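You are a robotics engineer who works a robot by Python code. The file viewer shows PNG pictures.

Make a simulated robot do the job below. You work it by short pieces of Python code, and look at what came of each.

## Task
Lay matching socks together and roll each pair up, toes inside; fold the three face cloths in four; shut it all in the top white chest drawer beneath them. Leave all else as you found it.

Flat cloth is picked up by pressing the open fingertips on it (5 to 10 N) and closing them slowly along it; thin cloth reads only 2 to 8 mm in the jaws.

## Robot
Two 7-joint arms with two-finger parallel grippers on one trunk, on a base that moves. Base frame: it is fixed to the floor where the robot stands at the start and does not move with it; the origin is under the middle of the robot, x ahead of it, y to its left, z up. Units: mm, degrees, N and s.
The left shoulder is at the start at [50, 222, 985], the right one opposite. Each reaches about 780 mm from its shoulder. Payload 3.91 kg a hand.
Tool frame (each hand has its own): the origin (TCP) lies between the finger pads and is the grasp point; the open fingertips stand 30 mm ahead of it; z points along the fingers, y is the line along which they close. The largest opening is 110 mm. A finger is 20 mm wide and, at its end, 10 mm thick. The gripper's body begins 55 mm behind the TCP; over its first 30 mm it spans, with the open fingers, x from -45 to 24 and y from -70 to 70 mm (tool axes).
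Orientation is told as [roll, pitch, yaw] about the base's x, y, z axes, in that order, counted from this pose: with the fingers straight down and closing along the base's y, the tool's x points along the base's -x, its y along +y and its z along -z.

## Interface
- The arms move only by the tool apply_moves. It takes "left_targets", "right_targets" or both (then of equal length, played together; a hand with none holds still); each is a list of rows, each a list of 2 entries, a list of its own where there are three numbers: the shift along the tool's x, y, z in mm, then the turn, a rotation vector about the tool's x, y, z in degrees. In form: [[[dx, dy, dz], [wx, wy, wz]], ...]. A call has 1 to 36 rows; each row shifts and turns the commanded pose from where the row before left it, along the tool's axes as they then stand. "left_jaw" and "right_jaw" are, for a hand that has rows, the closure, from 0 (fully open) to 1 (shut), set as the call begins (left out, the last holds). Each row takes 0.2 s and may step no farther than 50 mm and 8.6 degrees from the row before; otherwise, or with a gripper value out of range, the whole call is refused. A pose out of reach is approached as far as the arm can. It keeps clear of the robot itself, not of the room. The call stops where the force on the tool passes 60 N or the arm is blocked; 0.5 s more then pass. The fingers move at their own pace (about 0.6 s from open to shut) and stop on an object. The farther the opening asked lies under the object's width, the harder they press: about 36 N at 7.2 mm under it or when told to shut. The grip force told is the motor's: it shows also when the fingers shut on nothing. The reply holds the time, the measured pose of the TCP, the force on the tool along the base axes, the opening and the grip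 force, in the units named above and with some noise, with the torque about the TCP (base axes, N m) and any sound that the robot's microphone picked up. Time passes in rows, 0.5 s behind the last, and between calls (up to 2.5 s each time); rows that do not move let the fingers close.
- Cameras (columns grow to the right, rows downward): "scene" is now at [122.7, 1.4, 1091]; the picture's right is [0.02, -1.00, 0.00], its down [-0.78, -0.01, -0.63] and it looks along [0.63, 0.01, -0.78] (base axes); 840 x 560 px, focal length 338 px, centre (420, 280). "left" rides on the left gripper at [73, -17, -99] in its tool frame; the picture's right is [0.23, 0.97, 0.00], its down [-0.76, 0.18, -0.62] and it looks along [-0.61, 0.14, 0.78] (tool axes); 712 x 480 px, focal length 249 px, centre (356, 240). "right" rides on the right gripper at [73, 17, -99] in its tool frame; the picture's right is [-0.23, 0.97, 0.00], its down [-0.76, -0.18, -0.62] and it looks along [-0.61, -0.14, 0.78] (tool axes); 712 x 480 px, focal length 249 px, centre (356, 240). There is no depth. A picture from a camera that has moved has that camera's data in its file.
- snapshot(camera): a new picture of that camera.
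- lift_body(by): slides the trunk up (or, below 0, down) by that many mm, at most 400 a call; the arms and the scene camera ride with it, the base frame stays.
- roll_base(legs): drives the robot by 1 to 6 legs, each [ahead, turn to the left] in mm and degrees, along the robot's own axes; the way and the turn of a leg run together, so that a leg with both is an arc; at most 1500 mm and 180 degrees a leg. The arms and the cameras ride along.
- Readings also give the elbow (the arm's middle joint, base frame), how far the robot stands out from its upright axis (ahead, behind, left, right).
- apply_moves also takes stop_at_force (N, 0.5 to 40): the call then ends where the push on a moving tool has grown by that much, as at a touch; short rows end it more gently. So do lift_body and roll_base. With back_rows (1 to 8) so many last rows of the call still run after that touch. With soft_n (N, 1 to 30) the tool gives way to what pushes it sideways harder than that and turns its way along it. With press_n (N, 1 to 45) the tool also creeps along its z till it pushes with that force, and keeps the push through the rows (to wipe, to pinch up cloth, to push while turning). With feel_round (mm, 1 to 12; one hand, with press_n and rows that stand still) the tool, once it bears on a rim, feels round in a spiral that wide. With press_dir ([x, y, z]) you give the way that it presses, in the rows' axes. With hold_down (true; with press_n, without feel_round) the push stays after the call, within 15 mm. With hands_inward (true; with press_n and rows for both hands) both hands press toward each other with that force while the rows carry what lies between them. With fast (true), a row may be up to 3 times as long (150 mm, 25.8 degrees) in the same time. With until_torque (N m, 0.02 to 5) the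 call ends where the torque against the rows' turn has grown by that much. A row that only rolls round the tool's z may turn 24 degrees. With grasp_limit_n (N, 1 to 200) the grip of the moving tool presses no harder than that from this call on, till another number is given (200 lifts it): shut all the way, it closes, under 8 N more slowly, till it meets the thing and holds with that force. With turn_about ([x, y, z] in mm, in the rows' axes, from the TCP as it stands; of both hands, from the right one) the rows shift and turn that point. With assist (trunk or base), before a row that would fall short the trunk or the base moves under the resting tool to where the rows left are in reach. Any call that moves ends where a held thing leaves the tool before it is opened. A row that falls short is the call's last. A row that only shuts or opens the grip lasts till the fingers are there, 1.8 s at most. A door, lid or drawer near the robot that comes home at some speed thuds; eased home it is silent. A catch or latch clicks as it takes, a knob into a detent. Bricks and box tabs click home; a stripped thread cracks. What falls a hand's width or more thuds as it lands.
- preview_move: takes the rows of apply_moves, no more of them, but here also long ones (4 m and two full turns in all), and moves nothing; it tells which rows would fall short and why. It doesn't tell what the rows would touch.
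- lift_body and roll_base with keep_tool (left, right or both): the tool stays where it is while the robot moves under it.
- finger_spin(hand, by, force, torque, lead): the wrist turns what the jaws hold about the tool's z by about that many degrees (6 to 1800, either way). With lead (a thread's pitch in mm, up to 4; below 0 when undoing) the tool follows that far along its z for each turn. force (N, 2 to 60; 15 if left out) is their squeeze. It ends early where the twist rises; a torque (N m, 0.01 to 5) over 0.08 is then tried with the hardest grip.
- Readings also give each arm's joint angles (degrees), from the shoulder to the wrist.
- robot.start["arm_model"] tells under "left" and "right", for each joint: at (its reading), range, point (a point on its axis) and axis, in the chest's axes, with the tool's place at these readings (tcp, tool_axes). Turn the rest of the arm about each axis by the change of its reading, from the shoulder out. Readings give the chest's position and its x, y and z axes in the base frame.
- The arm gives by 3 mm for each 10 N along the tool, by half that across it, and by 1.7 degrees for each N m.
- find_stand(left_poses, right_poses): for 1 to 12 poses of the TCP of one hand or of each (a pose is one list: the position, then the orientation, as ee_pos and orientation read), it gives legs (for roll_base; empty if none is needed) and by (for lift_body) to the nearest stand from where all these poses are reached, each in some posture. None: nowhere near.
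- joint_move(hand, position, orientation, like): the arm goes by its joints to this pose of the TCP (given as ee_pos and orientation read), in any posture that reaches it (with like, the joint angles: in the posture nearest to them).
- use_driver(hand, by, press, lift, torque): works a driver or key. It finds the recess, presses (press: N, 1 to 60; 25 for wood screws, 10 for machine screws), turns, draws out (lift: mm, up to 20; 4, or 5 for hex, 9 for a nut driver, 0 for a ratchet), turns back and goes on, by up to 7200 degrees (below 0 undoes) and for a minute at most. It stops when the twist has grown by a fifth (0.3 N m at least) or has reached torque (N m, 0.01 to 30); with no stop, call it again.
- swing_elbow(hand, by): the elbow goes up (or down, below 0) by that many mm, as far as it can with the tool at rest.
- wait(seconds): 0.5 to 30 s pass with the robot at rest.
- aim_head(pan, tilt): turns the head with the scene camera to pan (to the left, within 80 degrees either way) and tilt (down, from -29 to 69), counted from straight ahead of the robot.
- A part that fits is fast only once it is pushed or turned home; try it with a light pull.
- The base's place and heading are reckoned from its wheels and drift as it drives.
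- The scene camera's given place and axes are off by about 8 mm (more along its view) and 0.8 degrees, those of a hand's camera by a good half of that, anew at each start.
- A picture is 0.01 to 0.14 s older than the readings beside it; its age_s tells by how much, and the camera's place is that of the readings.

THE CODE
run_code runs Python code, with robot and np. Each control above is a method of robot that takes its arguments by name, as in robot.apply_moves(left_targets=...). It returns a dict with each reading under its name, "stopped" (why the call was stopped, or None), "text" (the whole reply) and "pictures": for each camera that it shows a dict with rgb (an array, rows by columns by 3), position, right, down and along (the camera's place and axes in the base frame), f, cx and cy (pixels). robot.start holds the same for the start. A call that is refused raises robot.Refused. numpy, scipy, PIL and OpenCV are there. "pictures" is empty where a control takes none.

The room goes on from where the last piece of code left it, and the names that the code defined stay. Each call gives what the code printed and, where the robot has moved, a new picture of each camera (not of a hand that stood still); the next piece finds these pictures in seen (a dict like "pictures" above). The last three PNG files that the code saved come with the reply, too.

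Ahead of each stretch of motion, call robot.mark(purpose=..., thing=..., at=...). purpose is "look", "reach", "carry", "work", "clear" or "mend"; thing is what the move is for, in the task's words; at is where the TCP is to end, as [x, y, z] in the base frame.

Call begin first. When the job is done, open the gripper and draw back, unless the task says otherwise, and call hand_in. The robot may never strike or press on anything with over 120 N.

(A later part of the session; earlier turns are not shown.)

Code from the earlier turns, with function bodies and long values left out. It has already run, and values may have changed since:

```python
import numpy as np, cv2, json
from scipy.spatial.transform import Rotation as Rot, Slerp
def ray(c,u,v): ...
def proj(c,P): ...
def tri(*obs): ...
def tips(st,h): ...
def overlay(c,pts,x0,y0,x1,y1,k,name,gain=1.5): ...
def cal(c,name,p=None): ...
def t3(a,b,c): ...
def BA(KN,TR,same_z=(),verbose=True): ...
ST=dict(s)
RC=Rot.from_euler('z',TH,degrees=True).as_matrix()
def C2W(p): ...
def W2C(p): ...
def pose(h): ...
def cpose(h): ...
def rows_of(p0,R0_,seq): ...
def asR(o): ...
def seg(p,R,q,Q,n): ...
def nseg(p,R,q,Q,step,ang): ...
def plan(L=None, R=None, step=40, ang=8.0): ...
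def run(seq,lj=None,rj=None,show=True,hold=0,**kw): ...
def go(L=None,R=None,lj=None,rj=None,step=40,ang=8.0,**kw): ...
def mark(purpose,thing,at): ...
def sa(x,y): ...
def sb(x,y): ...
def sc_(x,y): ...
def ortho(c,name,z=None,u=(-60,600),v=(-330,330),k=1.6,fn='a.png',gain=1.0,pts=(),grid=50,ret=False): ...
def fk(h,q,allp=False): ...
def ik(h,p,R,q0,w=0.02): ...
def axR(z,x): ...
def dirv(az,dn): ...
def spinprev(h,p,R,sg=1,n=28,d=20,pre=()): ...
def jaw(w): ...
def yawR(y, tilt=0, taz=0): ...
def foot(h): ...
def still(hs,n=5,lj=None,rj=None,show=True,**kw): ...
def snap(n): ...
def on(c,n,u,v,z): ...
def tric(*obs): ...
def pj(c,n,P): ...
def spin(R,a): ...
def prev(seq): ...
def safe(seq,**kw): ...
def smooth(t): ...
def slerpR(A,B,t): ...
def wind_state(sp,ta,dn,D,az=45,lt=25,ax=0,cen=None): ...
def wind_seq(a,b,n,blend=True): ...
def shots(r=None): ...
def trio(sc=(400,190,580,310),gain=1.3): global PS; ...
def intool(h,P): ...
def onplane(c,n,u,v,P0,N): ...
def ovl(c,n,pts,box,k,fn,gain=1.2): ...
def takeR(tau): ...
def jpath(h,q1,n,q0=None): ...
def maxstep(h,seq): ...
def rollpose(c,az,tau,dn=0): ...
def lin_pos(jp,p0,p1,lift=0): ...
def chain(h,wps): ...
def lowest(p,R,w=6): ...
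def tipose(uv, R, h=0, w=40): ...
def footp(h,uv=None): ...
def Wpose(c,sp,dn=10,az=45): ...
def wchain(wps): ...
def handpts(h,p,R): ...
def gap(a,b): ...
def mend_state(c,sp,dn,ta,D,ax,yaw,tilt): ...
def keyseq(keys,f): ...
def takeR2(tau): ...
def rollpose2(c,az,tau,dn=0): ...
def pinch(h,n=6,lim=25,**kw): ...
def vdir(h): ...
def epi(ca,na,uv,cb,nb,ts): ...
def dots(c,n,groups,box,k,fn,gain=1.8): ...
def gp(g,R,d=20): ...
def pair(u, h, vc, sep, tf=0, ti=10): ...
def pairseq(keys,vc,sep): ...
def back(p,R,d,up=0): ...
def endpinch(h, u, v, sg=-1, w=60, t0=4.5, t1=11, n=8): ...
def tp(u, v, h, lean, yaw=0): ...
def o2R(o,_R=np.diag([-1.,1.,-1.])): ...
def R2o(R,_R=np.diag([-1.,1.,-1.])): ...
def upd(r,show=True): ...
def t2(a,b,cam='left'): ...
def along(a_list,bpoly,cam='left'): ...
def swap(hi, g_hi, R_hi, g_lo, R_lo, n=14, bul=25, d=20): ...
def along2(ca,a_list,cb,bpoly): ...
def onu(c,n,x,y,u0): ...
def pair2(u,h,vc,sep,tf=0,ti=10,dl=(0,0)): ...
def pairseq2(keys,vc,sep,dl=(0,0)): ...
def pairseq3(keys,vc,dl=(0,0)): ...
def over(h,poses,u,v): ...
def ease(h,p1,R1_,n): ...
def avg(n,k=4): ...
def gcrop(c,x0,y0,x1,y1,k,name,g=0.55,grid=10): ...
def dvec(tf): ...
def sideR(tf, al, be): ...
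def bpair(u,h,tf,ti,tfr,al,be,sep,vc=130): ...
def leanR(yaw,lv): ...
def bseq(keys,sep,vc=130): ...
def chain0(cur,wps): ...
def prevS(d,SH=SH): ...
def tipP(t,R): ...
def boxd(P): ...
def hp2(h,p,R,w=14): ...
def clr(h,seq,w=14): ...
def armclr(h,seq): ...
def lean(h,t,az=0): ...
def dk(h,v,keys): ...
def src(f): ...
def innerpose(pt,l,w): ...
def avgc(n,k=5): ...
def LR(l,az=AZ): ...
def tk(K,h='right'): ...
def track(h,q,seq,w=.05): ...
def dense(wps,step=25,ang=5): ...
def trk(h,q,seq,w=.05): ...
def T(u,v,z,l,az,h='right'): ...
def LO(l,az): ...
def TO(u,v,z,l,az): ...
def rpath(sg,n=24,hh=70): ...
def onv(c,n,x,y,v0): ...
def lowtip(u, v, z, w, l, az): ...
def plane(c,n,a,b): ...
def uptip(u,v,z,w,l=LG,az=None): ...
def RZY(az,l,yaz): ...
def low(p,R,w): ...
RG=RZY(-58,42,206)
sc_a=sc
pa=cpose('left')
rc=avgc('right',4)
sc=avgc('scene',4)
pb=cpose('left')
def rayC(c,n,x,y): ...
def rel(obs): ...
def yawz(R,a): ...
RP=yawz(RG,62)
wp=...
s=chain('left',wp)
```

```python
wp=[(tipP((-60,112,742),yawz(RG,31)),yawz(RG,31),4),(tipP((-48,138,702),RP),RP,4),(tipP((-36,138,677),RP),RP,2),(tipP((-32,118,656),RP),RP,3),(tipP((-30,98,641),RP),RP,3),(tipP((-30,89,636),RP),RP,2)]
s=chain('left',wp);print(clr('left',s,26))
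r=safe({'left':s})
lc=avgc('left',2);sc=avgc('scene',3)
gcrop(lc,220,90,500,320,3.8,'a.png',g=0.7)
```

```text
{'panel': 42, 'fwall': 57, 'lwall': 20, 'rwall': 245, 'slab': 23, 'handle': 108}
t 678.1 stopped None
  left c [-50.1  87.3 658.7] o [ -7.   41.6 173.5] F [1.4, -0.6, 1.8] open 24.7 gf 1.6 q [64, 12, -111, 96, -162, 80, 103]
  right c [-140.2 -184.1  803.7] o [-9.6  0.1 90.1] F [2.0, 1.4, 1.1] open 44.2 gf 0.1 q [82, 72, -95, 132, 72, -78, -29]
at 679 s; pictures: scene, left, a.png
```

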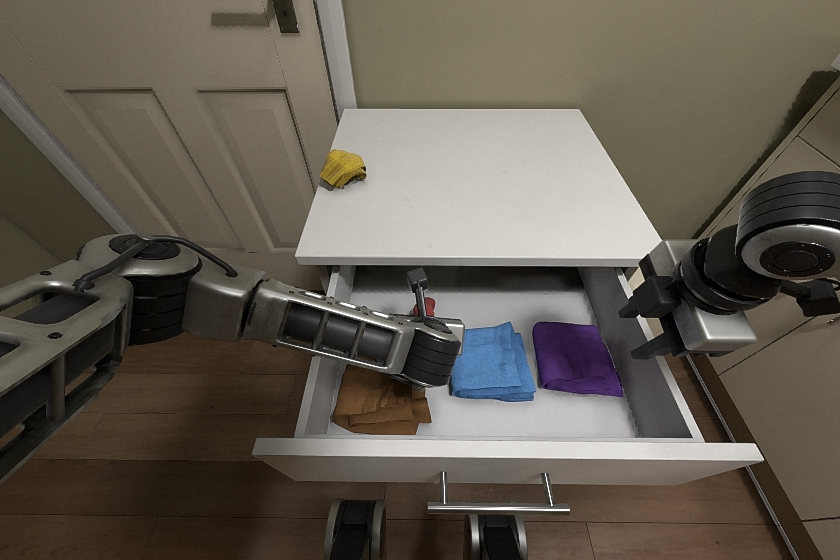

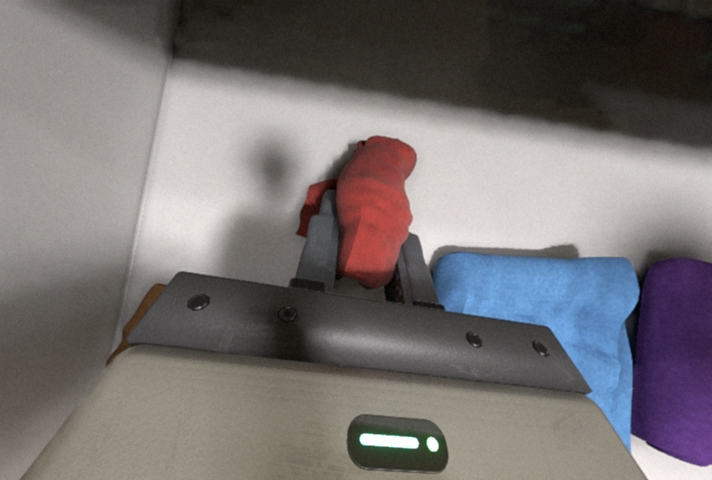

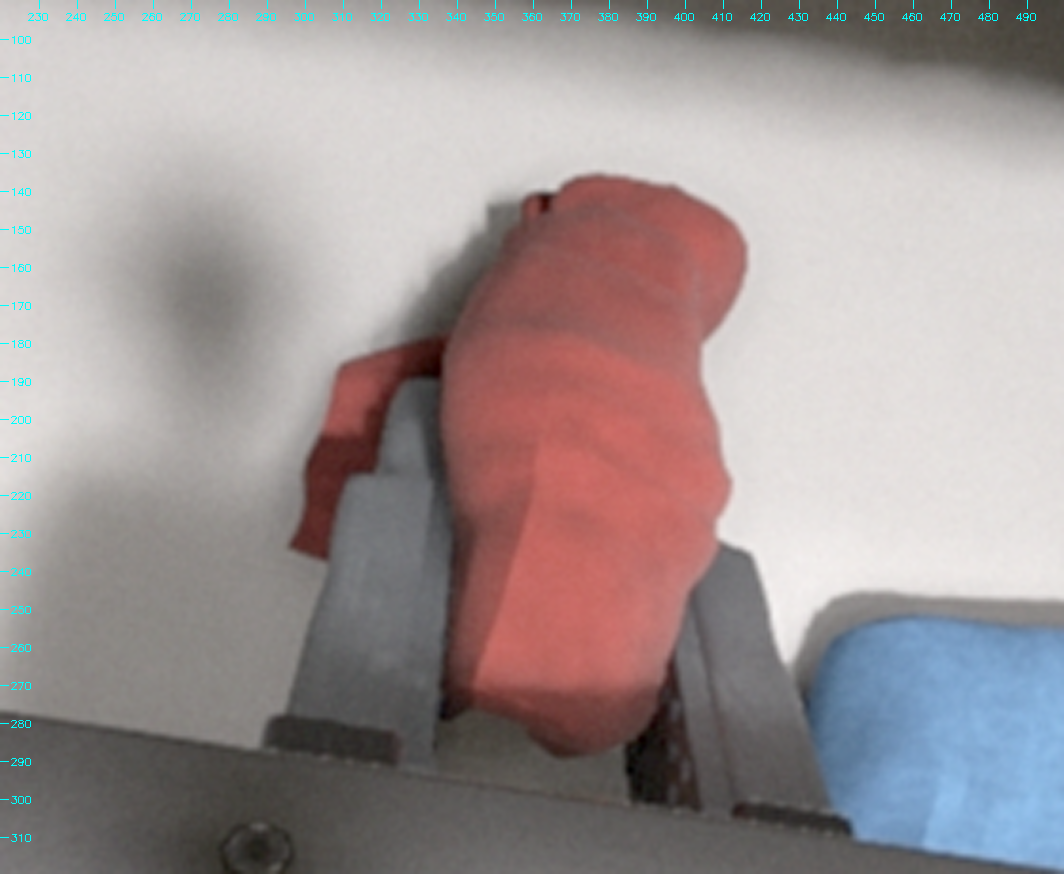

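```python
p,R=cpose('left')
mark('clear','red sock roll',p-70*R[:,2]+np.array([0,5,40.]))
r=run({'left':chain('left',[(p+np.array([0,3,1.]),R,2)])},lj=jaw(50),hold=1,grasp_limit_n=200,show=False)
r=run({'left':chain('left',[(p+np.array([0,6,3.]),R,2)])},lj=jaw(78),hold=1)
lc=avgc('left',2)
gcrop(lc,220,90,500,320,3.8,'a.png',g=0.7)
```

```text
t 680.1 stopped None
  left c [-50.   93.4 660.9] o [ -6.9  41.6 173.4] F [2.0, -2.3, -0.3] open 77.8 gf 0.0 q [67, 12, -115, 97, -160, 79, 106]
  right c [-140.1 -184.   803.7] o [-9.6  0.1 90.1] F [1.7, 1.7, 1.2] open 44.2 gf 0.1 q [82, 72, -95, 132, 72, -78, -29]
at 680 s; pictures: scene, left, a.png
```

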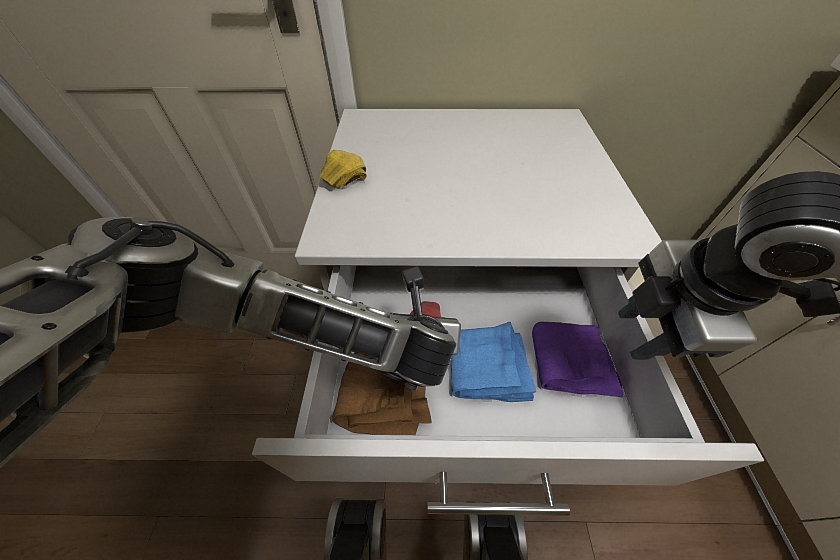

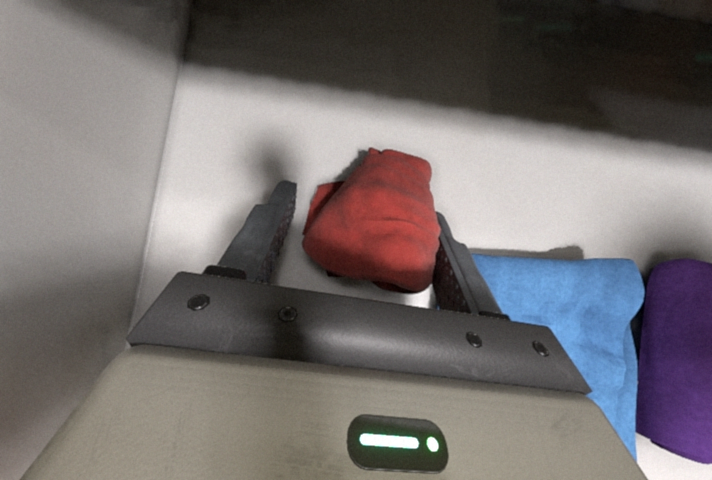

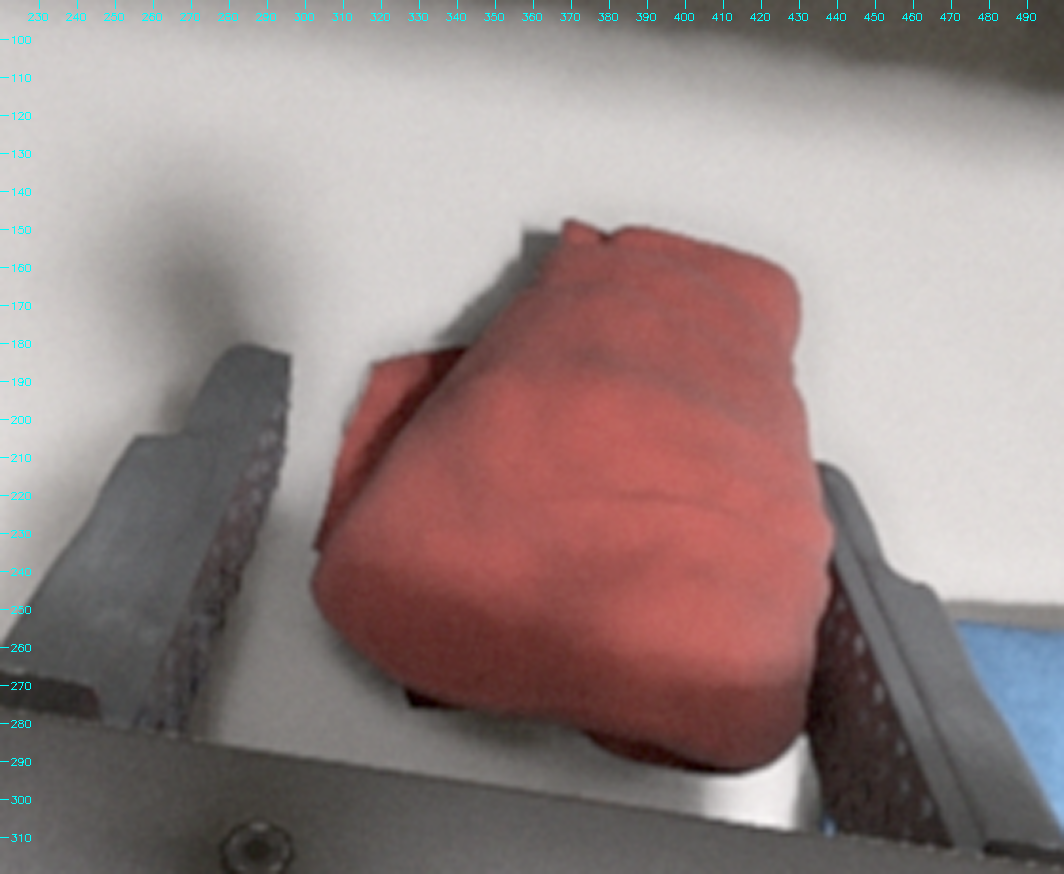

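```python
p,R=cpose('left')
RY=RZY(40,40,-50);print(RY.round(2))
s=chain('left',[(p+np.array([-6,-3,8.]),R,1),(p+np.array([-32,-3,45.]),R,2),(p+np.array([-42,5,120.]),R,3)])
print(clr('left',s,78))
r=safe({'left':s},show=False)
lc=avgc('left',2)
gcrop(lc,250,40,480,240,4,'a.png',g=0.7)
s=chain('left',[(tipP((-50,125,850),slerpR(R,RY,.3)),slerpR(R,RY,.3),4),(tipP((60,170,895),slerpR(R,RY,.7)),slerpR(R,RY,.7),4),(tipP((175,205,868),RY),RY,4)])
print(clr('left',s,100),maxstep('left',s))
mark('reach','yellow sock roll',tipP((210,238,792),RY))
r=safe({'left':s},lj=jaw(104))
lc=avgc('left',4);sc=avgc('scene',3)
gcrop(lc,240,80,480,300,4,'b.png',g=0.7)
gcrop(sc,370,275,480,360,8,'c.png',g=0.55)
```

```text
[[ 0.6  0.6  0.5]
 [ 0.5 -0.8  0.4]
 [ 0.6  0.  -0.8]]
{'panel': 45, 'fwall': 60, 'lwall': 66, 'rwall': 249, 'slab': 32, 'handle': 110}
{'panel': 113, 'fwall': 128, 'lwall': 82, 'rwall': 278, 'slab': 50, 'handle': 179} (np.float64(31.88690444533049), np.float64(4.242469864167803))
t 685.7 stopped None
  left c [160.4 193.5 889.7] o [  -0.4   39.9 -140. ] F [-1.3, -0.9, 1.5] open 103.7 gf 0.1 q [92, 7, -96, 56, -125, 87, 92]
  right c [-140.2 -183.9  803.8] o [-9.6  0.1 90.1] F [1.2, 0.5, -0.9] open 44.2 gf 0.1 q [82, 73, -94, 132, 72, -79, -29]
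at 686 s; pictures: scene, left, a.png, b.png, c.png
```

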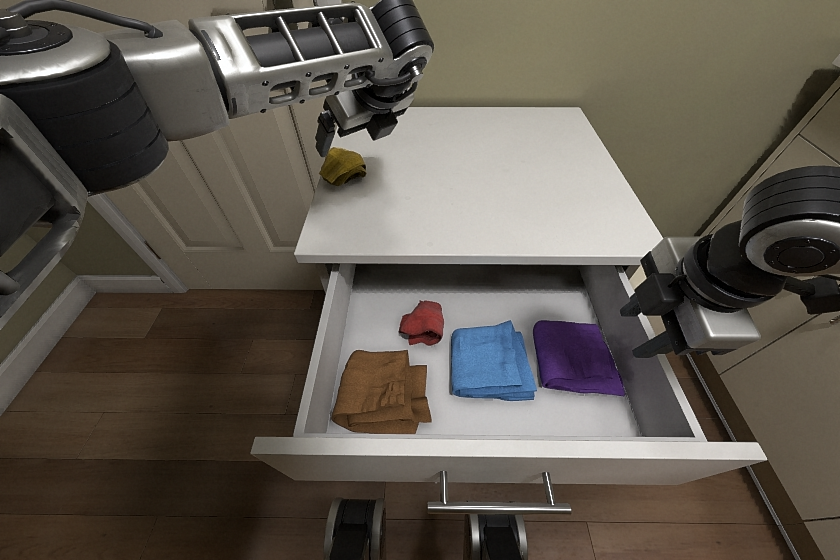

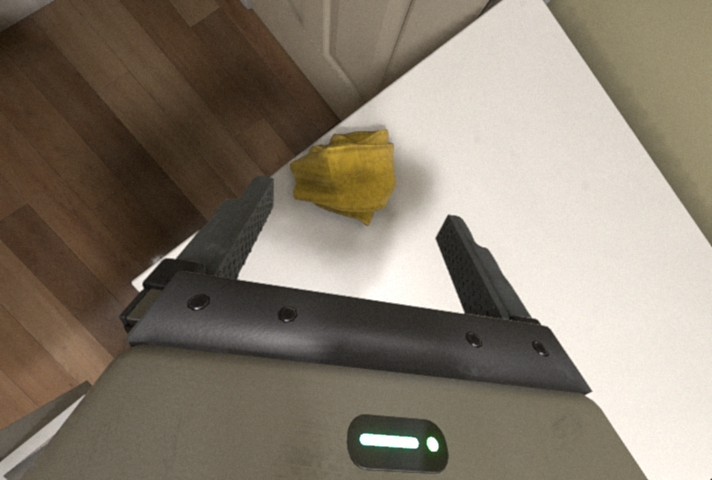

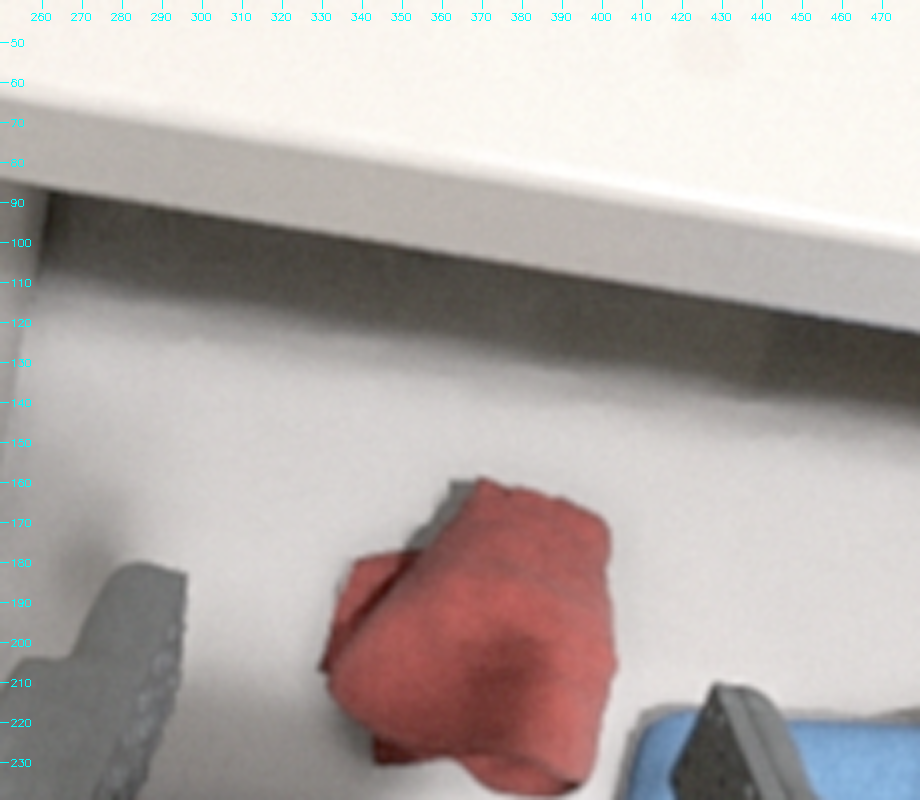

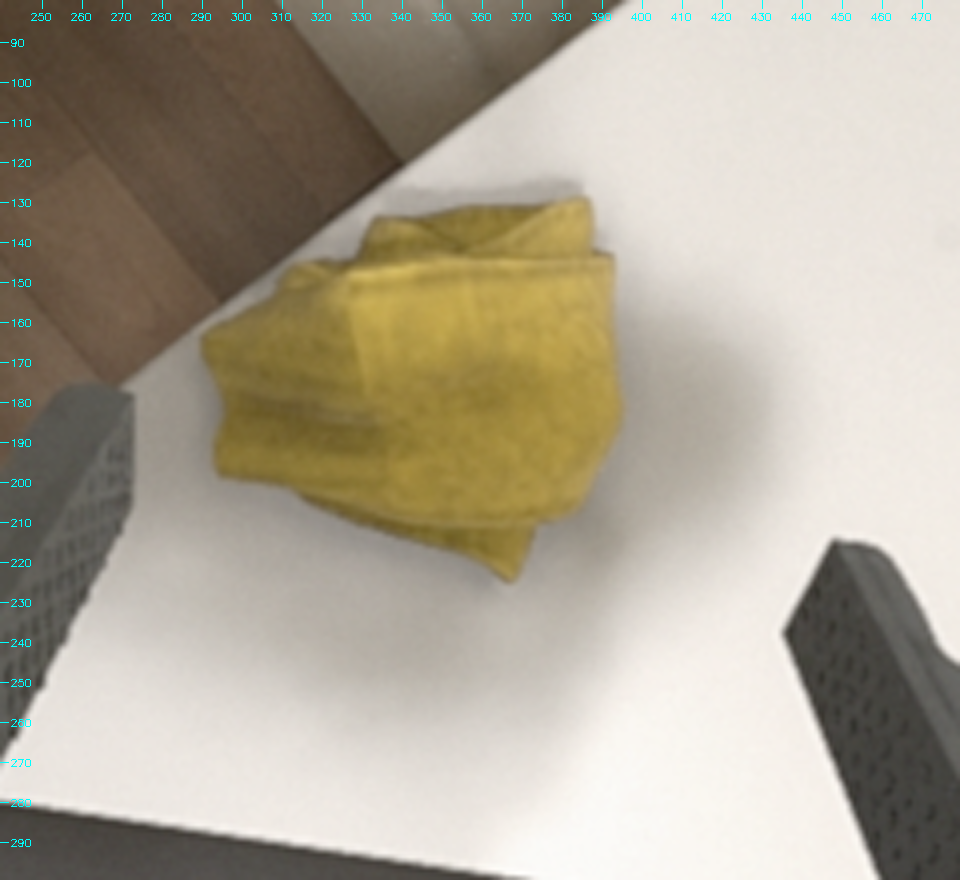

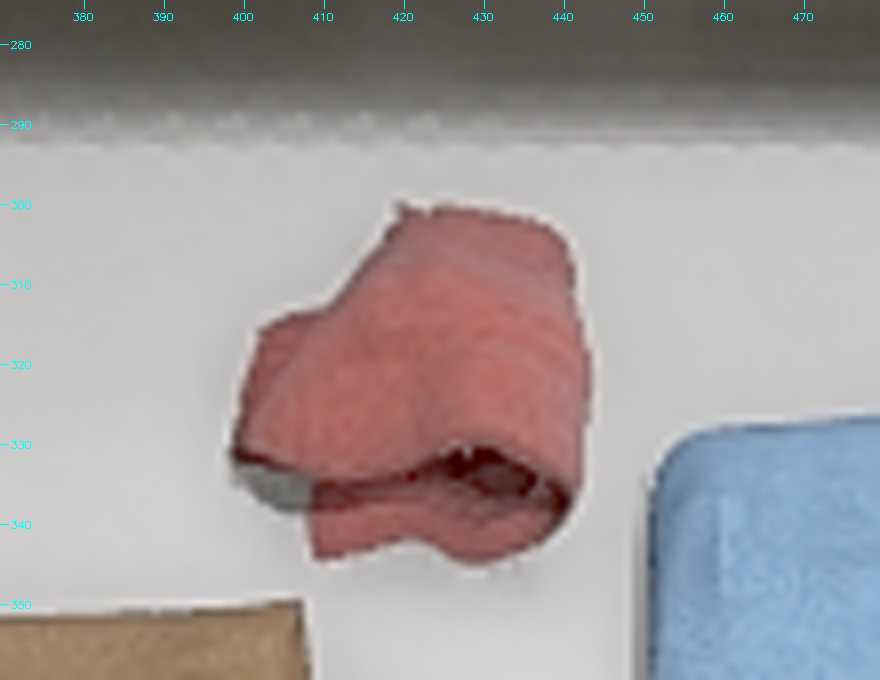

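```python
ortho(lc,'left',z=808,u=(130,280),v=(160,310),k=6,fn='a.png',gain=1.0,grid=10)
for nm,a,b in [('flap near corner',(293.5,197),(331.5,182.5)),('flap far corner',(290,165),(319,174)),('right near corner',(368,225),(366,173))]:
    print(nm,tric((lc,'left',*a),(sc,'scene',*b)))
gcrop(sc,310,135,380,195,12,'b.png',g=0.6)
```

```text
flap near corner (array([152.3, 251.6, 797.8]), [0.1, 0.1])
flap far corner (array([166.5, 273.4, 805.4]), [1.3, 1.3])
right near corner (array([187.4, 193.5, 794.3]), [1.1, 1.1])
at 686 s; pictures: a.png, b.png
```

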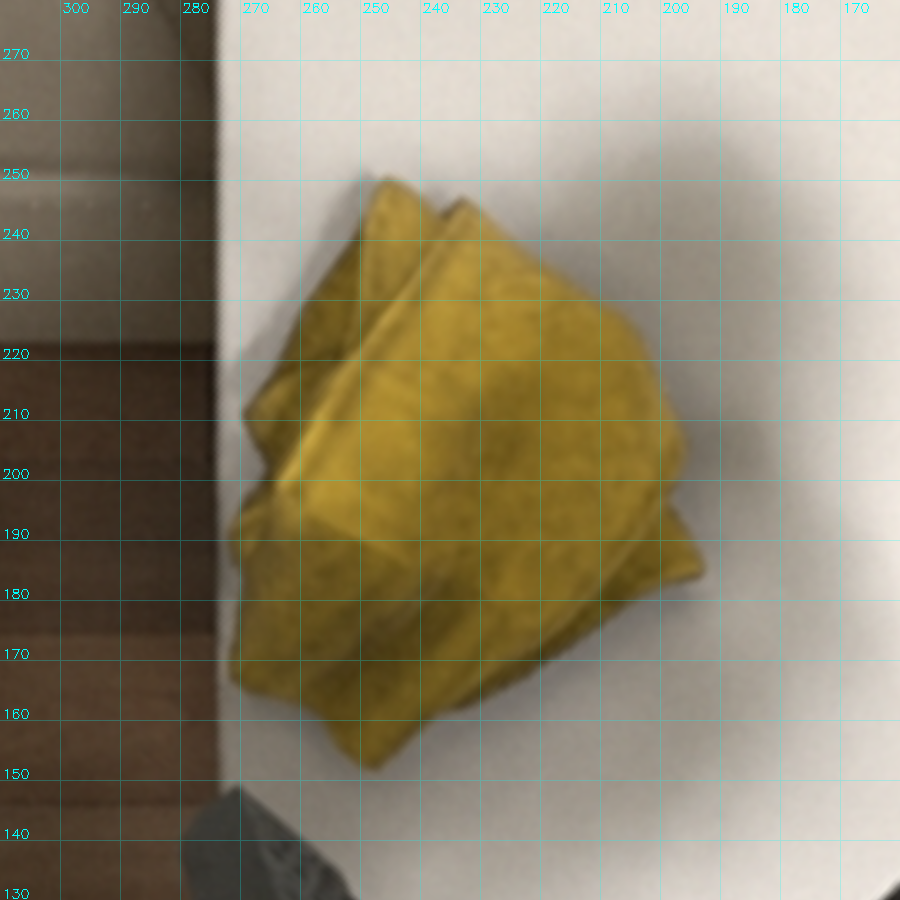

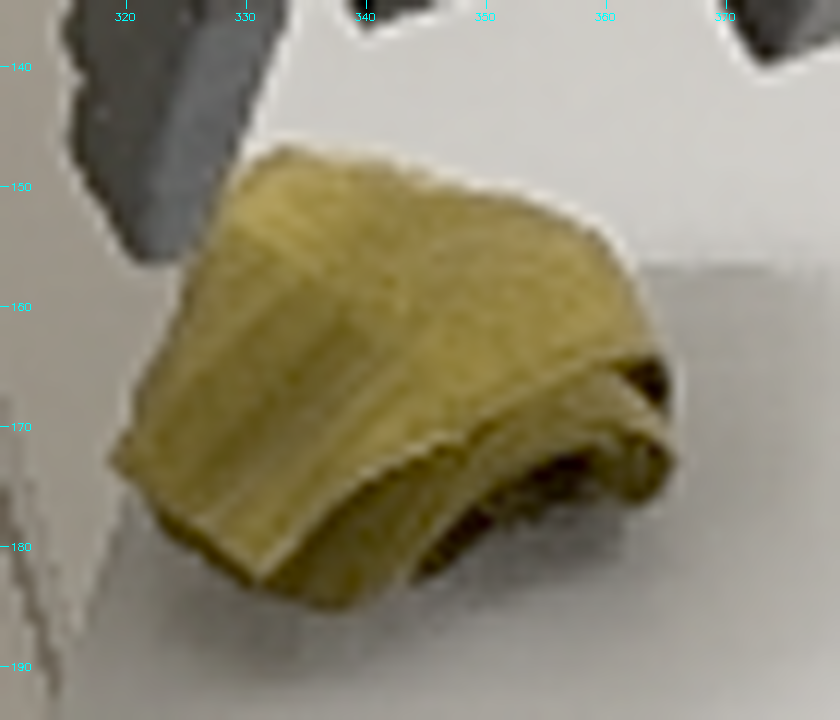

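```python
RY=RZY(50,40,-40)
g=tipP((202.5,246,790.5),RY)
for az in (25,35,45):
    for t in [(-30,183,631),(-40,180,631)]:
        Q=RZY(az,38,az-90);print(az,t,clr('left',[(tipP(t,Q),Q)],80))
s=chain('left',[(tipP((192,233,830),RY),RY,3),(g,RY,4)])
print(low(g,RY,104))
r=safe({'left':s},show=False)
lc=avgc('left',2);gcrop(lc,220,90,500,320,3.8,'a.png',g=0.7)
r=still(['left'],3,lj=jaw(70),show=False)
r=still(['left'],3,lj=jaw(48),show=False)
r=still(['left'],4,lj=jaw(28),grasp_limit_n=12)
lc=avgc('left',2);gcrop(lc,220,90,500,320,3.8,'b.png',g=0.7)
```

```text
25 (-30, 183, 631) {'panel': 67, 'fwall': 77, 'lwall': 0, 'rwall': 302, 'slab': 13, 'handle': 134}
25 (-40, 180, 631) {'panel': 59, 'fwall': 67, 'lwall': 0, 'rwall': 299, 'slab': 23, 'handle': 126}
35 (-30, 183, 631) {'panel': 78, 'fwall': 77, 'lwall': 0, 'rwall': 289, 'slab': 13, 'handle': 138}
35 (-40, 180, 631) {'panel': 69, 'fwall': 67, 'lwall': 2, 'rwall': 286, 'slab': 23, 'handle': 129}
45 (-30, 183, 631) {'panel': 92, 'fwall': 81, 'lwall': 4, 'rwall': 274, 'slab': 13, 'handle': 133}
45 (-40, 180, 631) {'panel': 83, 'fwall': 71, 'lwall': 7, 'rwall': 271, 'slab': 23, 'handle': 123}
784.0721239031346
t 692.0 stopped None
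  left c [189.4 231.1 814.6] o [   0.2   40.2 -130.1] F [0.1, -0.1, 3.1] open 28.1 gf 0.9 q [84, -1, -99, 31, -127, 78, 91]
  right c [-140.1 -184.1  803.7] o [-9.6  0.1 90.1] F [0.6, 0.4, -1.0] open 44.2 gf 0.1 q [82, 73, -94, 132, 72, -79, -29]
at 692 s; pictures: scene, left, a.png, b.png
```

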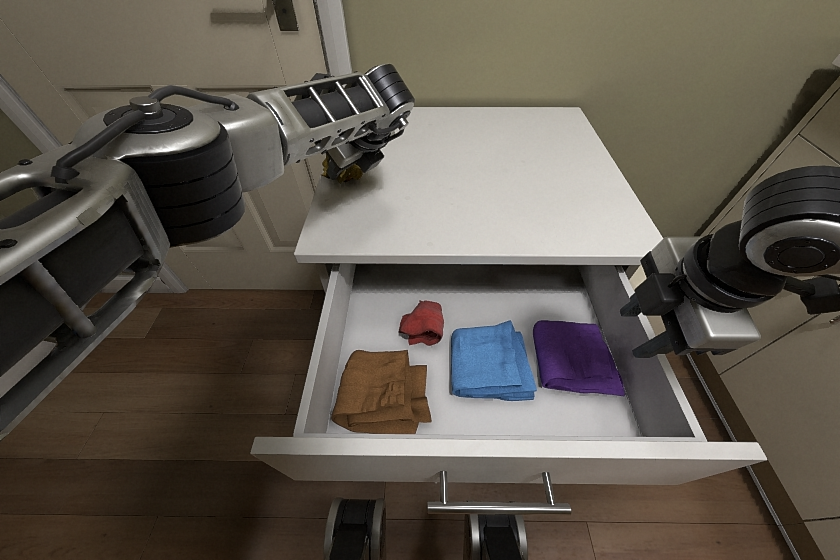

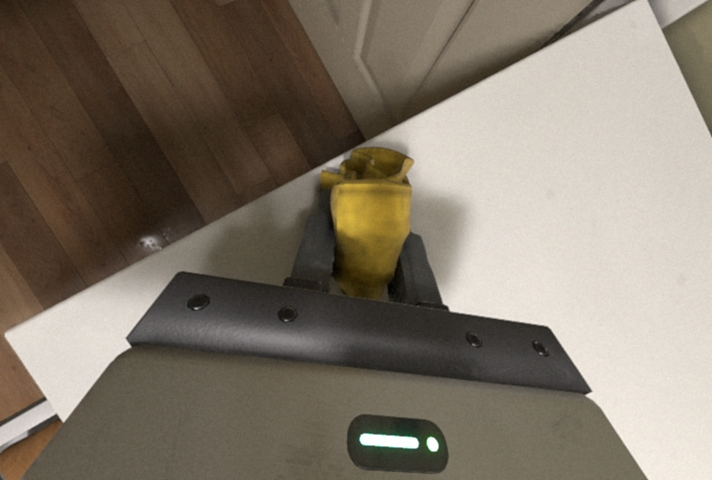

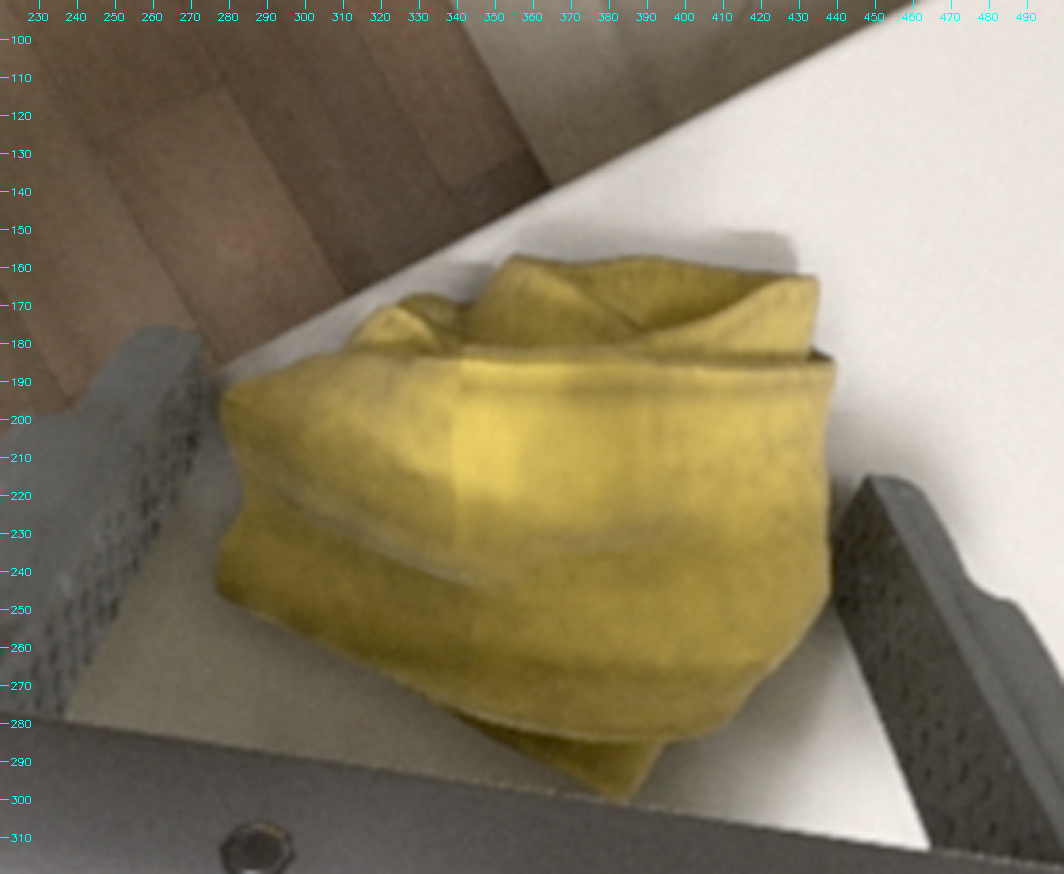

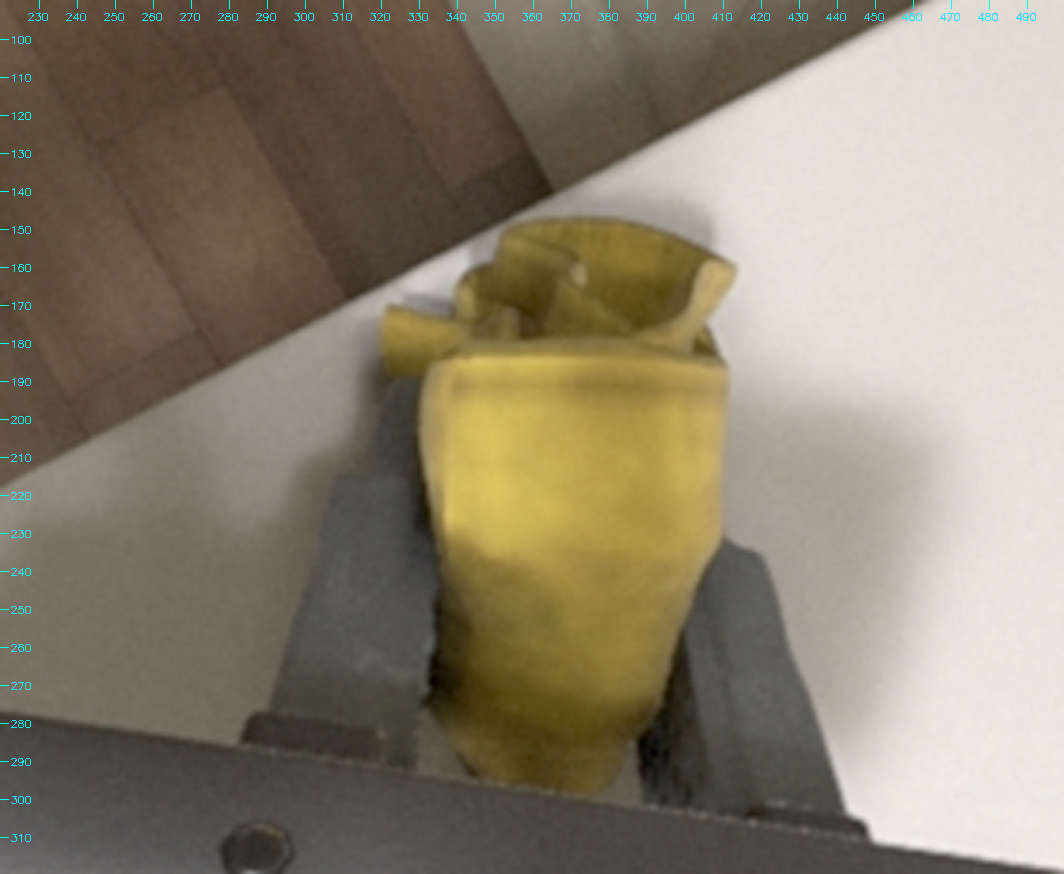

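```python
RQ=RZY(45,40,-45)
p,R=cpose('left')
Lq=chain('left',[(p+np.array([-4,-3,22.]),R,2),(p+np.array([-40,-18,65.]),R,3),(tipP((-15,190,855),RQ),RQ,6),(tipP((-62,172,820),RQ),RQ,3),(tipP((-62,172,730),RQ),RQ,4),(tipP((-48,175,690),RQ),RQ,2)])
K=[(-125,-225,805,35,25,5),(-190,-205,818,60,38,5),(-268,-162,808,72,40,4),(-300,-135,778,74,40,3),(-296,-128,731,74,38,3)]
Rq=chain('right',[TO(*k[:5])+(k[5],) for k in K])
print(len(Lq),len(Rq),clr('left',Lq,26),clr('right',Rq,44),maxstep('left',Lq),maxstep('right',Rq))
print(prev({'left':Lq,'right':Rq}),armclr('left',Lq),armclr('right',Rq))
push=[TO(-276,-122,731,74,38),TO(-150,-115,731,74,32),TO(8,-110,730,74,22)]
print(robot.preview_move(right_targets=rows_of(*cpose('right'),Rq+push))['text'])
print(ST['stands out'],ST['robot x, y, heading'])
```

```text
20 20 {'panel': 74, 'fwall': 77, 'lwall': 31, 'rwall': 274, 'slab': 16, 'handle': 139} {'panel': 7, 'fwall': 31, 'lwall': 346, 'rwall': 53, 'slab': 94, 'handle': 43} (np.float64(30.295031541082672), np.float64(0.796301840380517)) (np.float64(22.64124798255005), np.float64(7.088199065102833))
True (151, array([  75.,   12., -110.,   99., -135.,  101.,  140.]), array([-151.,  345.,  960.])) (180, array([  98.,  147., -147.,  142.,  112.,  -34., -172.]), array([-678., -310.,  994.]))
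every row is in reach
[710.0, 290.0, 290.0, 560.0] [-19.0, -20.4, 11.5]
at 692 s; pictures: scene
```

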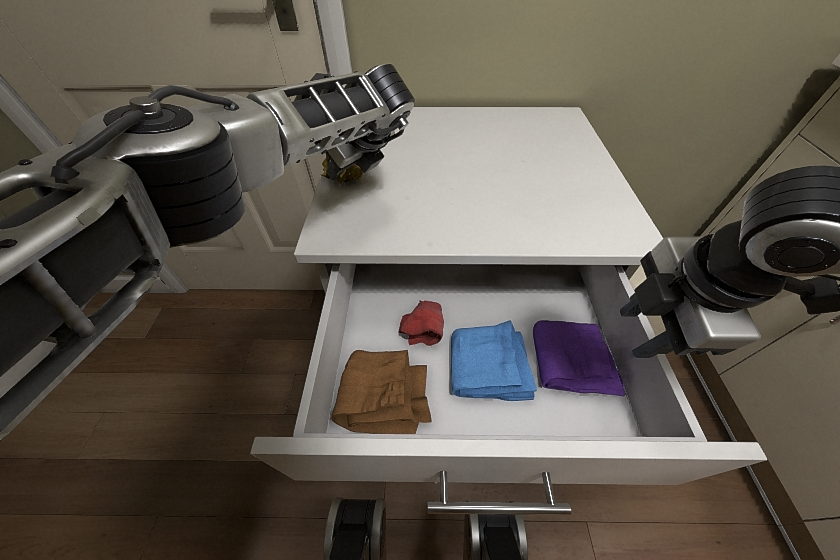

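```python
mark('carry','yellow sock roll',tipP((-36,177,631),RQ))
r=run({'left':Lq[:5]},lj=jaw(24),show=False)
lc=avgc('left',1);sc=avgc('scene',3)
gcrop(sc,290,100,400,200,9,'b.png',g=0.6)
r=run({'left':Lq[5:]})
lc=avgc('left',2);gcrop(lc,220,90,500,320,3.8,'a.png',g=0.7)
```

```text
t 696.9 stopped None
  left c [-62.2 158.6 713.2] o [  -0.1   39.5 -134.9] F [0.0, -0.2, 3.5] open 22.6 gf 1.1 q [86, 6, -122, 99, -123, 92, 148]
  right c [-140.1 -184.1  803.7] o [-9.6  0.1 90.1] F [1.3, 0.0, -0.9] open 44.2 gf 0.0 q [82, 73, -93, 132, 72, -79, -29]
at 697 s; pictures: scene, left, b.png, a.png
```

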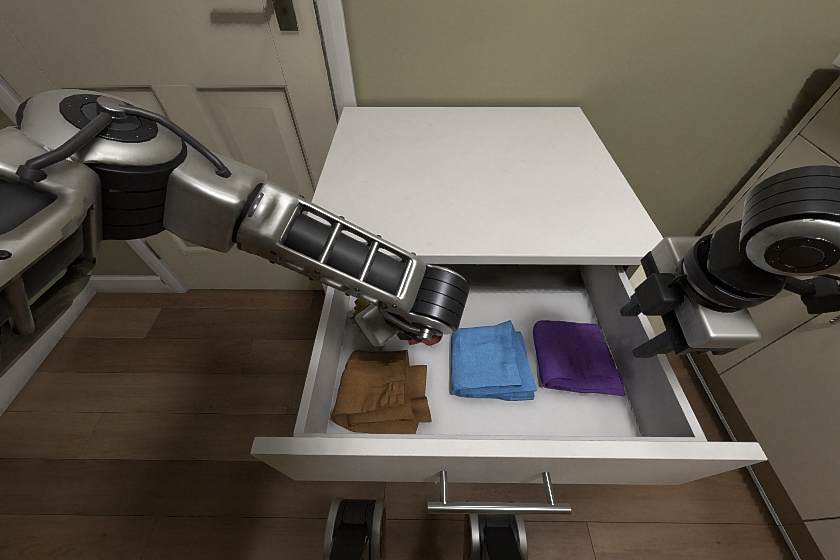

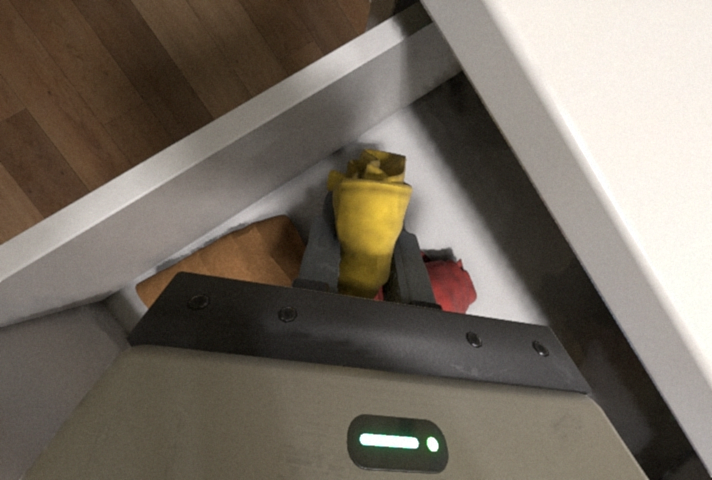

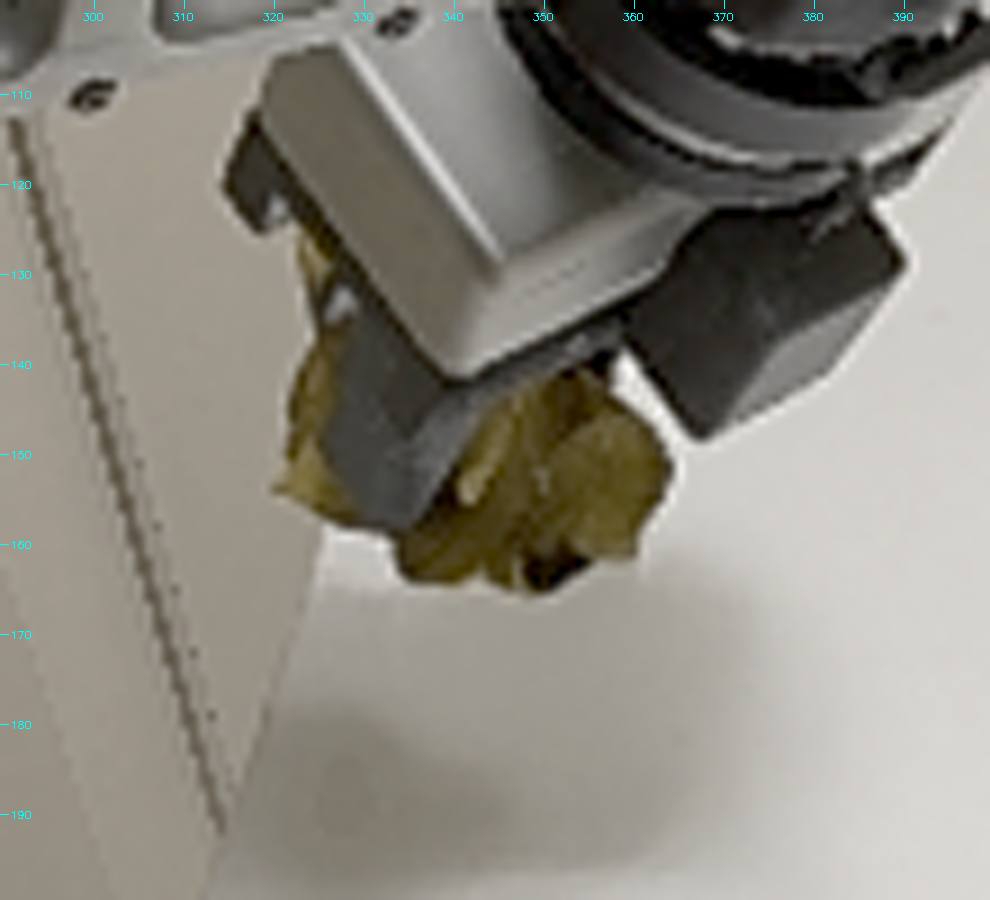

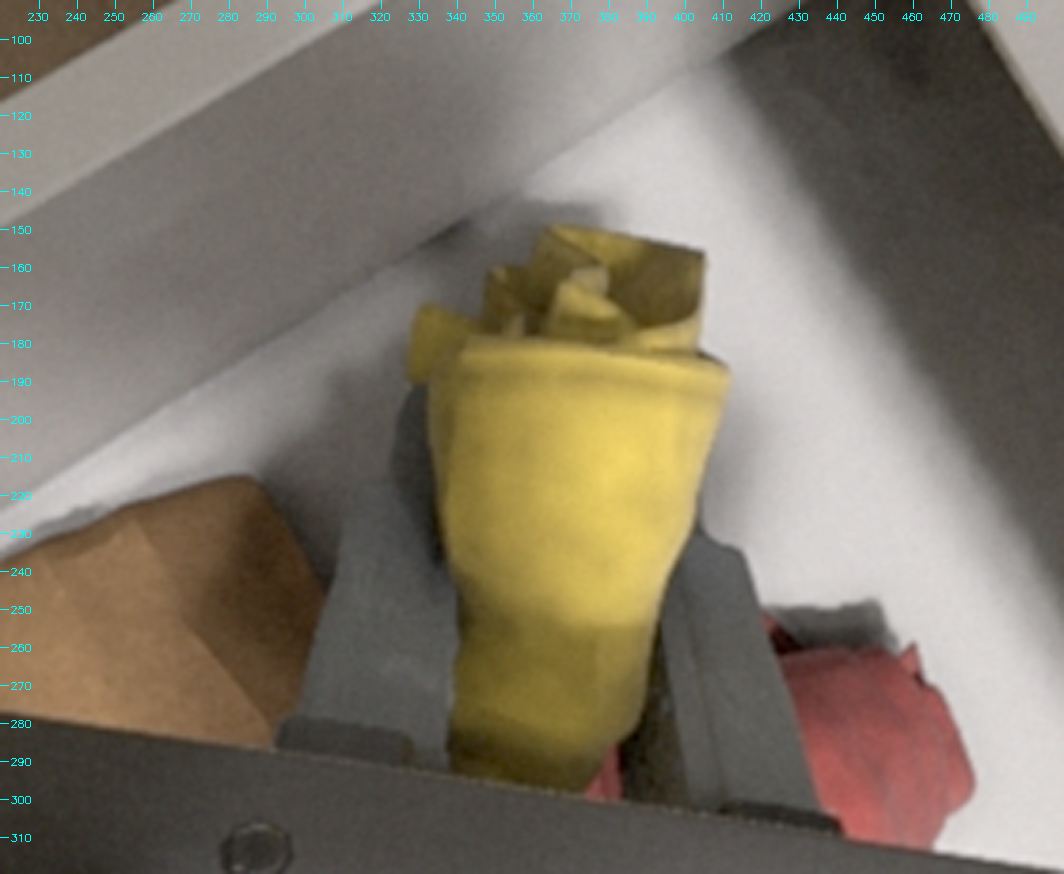

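```python
RQ2=RZY(45,37,-45)
s=chain('left',[(tipP((-38,178,655),RQ2),RQ2,2),(tipP((-35,178,633),RQ2),RQ2,3)])
print(clr('left',s,24),clr('left',s[-1:],78))
r=safe({'left':s},show=False)
p,R=cpose('left');print(p+30*R[:,2],ST['left_ft_force'])
mark('clear','yellow sock roll',p-70*R[:,2]+np.array([0,0,60.]))
r=still(['left'],2,lj=jaw(50),grasp_limit_n=200,show=False)
r=run({'left':chain('left',[(p+np.array([2,-2,2.]),R,2)])},lj=jaw(82))
lc=avgc('left',2);gcrop(lc,220,90,500,320,3.8,'a.png',g=0.7)
```

```text
{'panel': 80, 'fwall': 76, 'lwall': 23, 'rwall': 274, 'slab': 11, 'handle': 129} {'panel': 90, 'fwall': 77, 'lwall': 9, 'rwall': 274, 'slab': 17, 'handle': 129}
[-34.2 178.6 633.8] [0.0, -0.5, 3.4]
t 699.8 stopped None
  left c [-45.2 164.1 659.6] o [   0.1   37.2 -134.7] F [0.8, -0.2, 1.2] open 81.6 gf 0.0 q [80, 6, -124, 89, -127, 84, 145]
  right c [-140.1 -184.1  803.7] o [-9.6  0.1 90.1] F [1.4, 0.5, -0.9] open 44.2 gf 0.1 q [82, 73, -93, 132, 72, -79, -29]
at 700 s; pictures: scene, left, a.png
```

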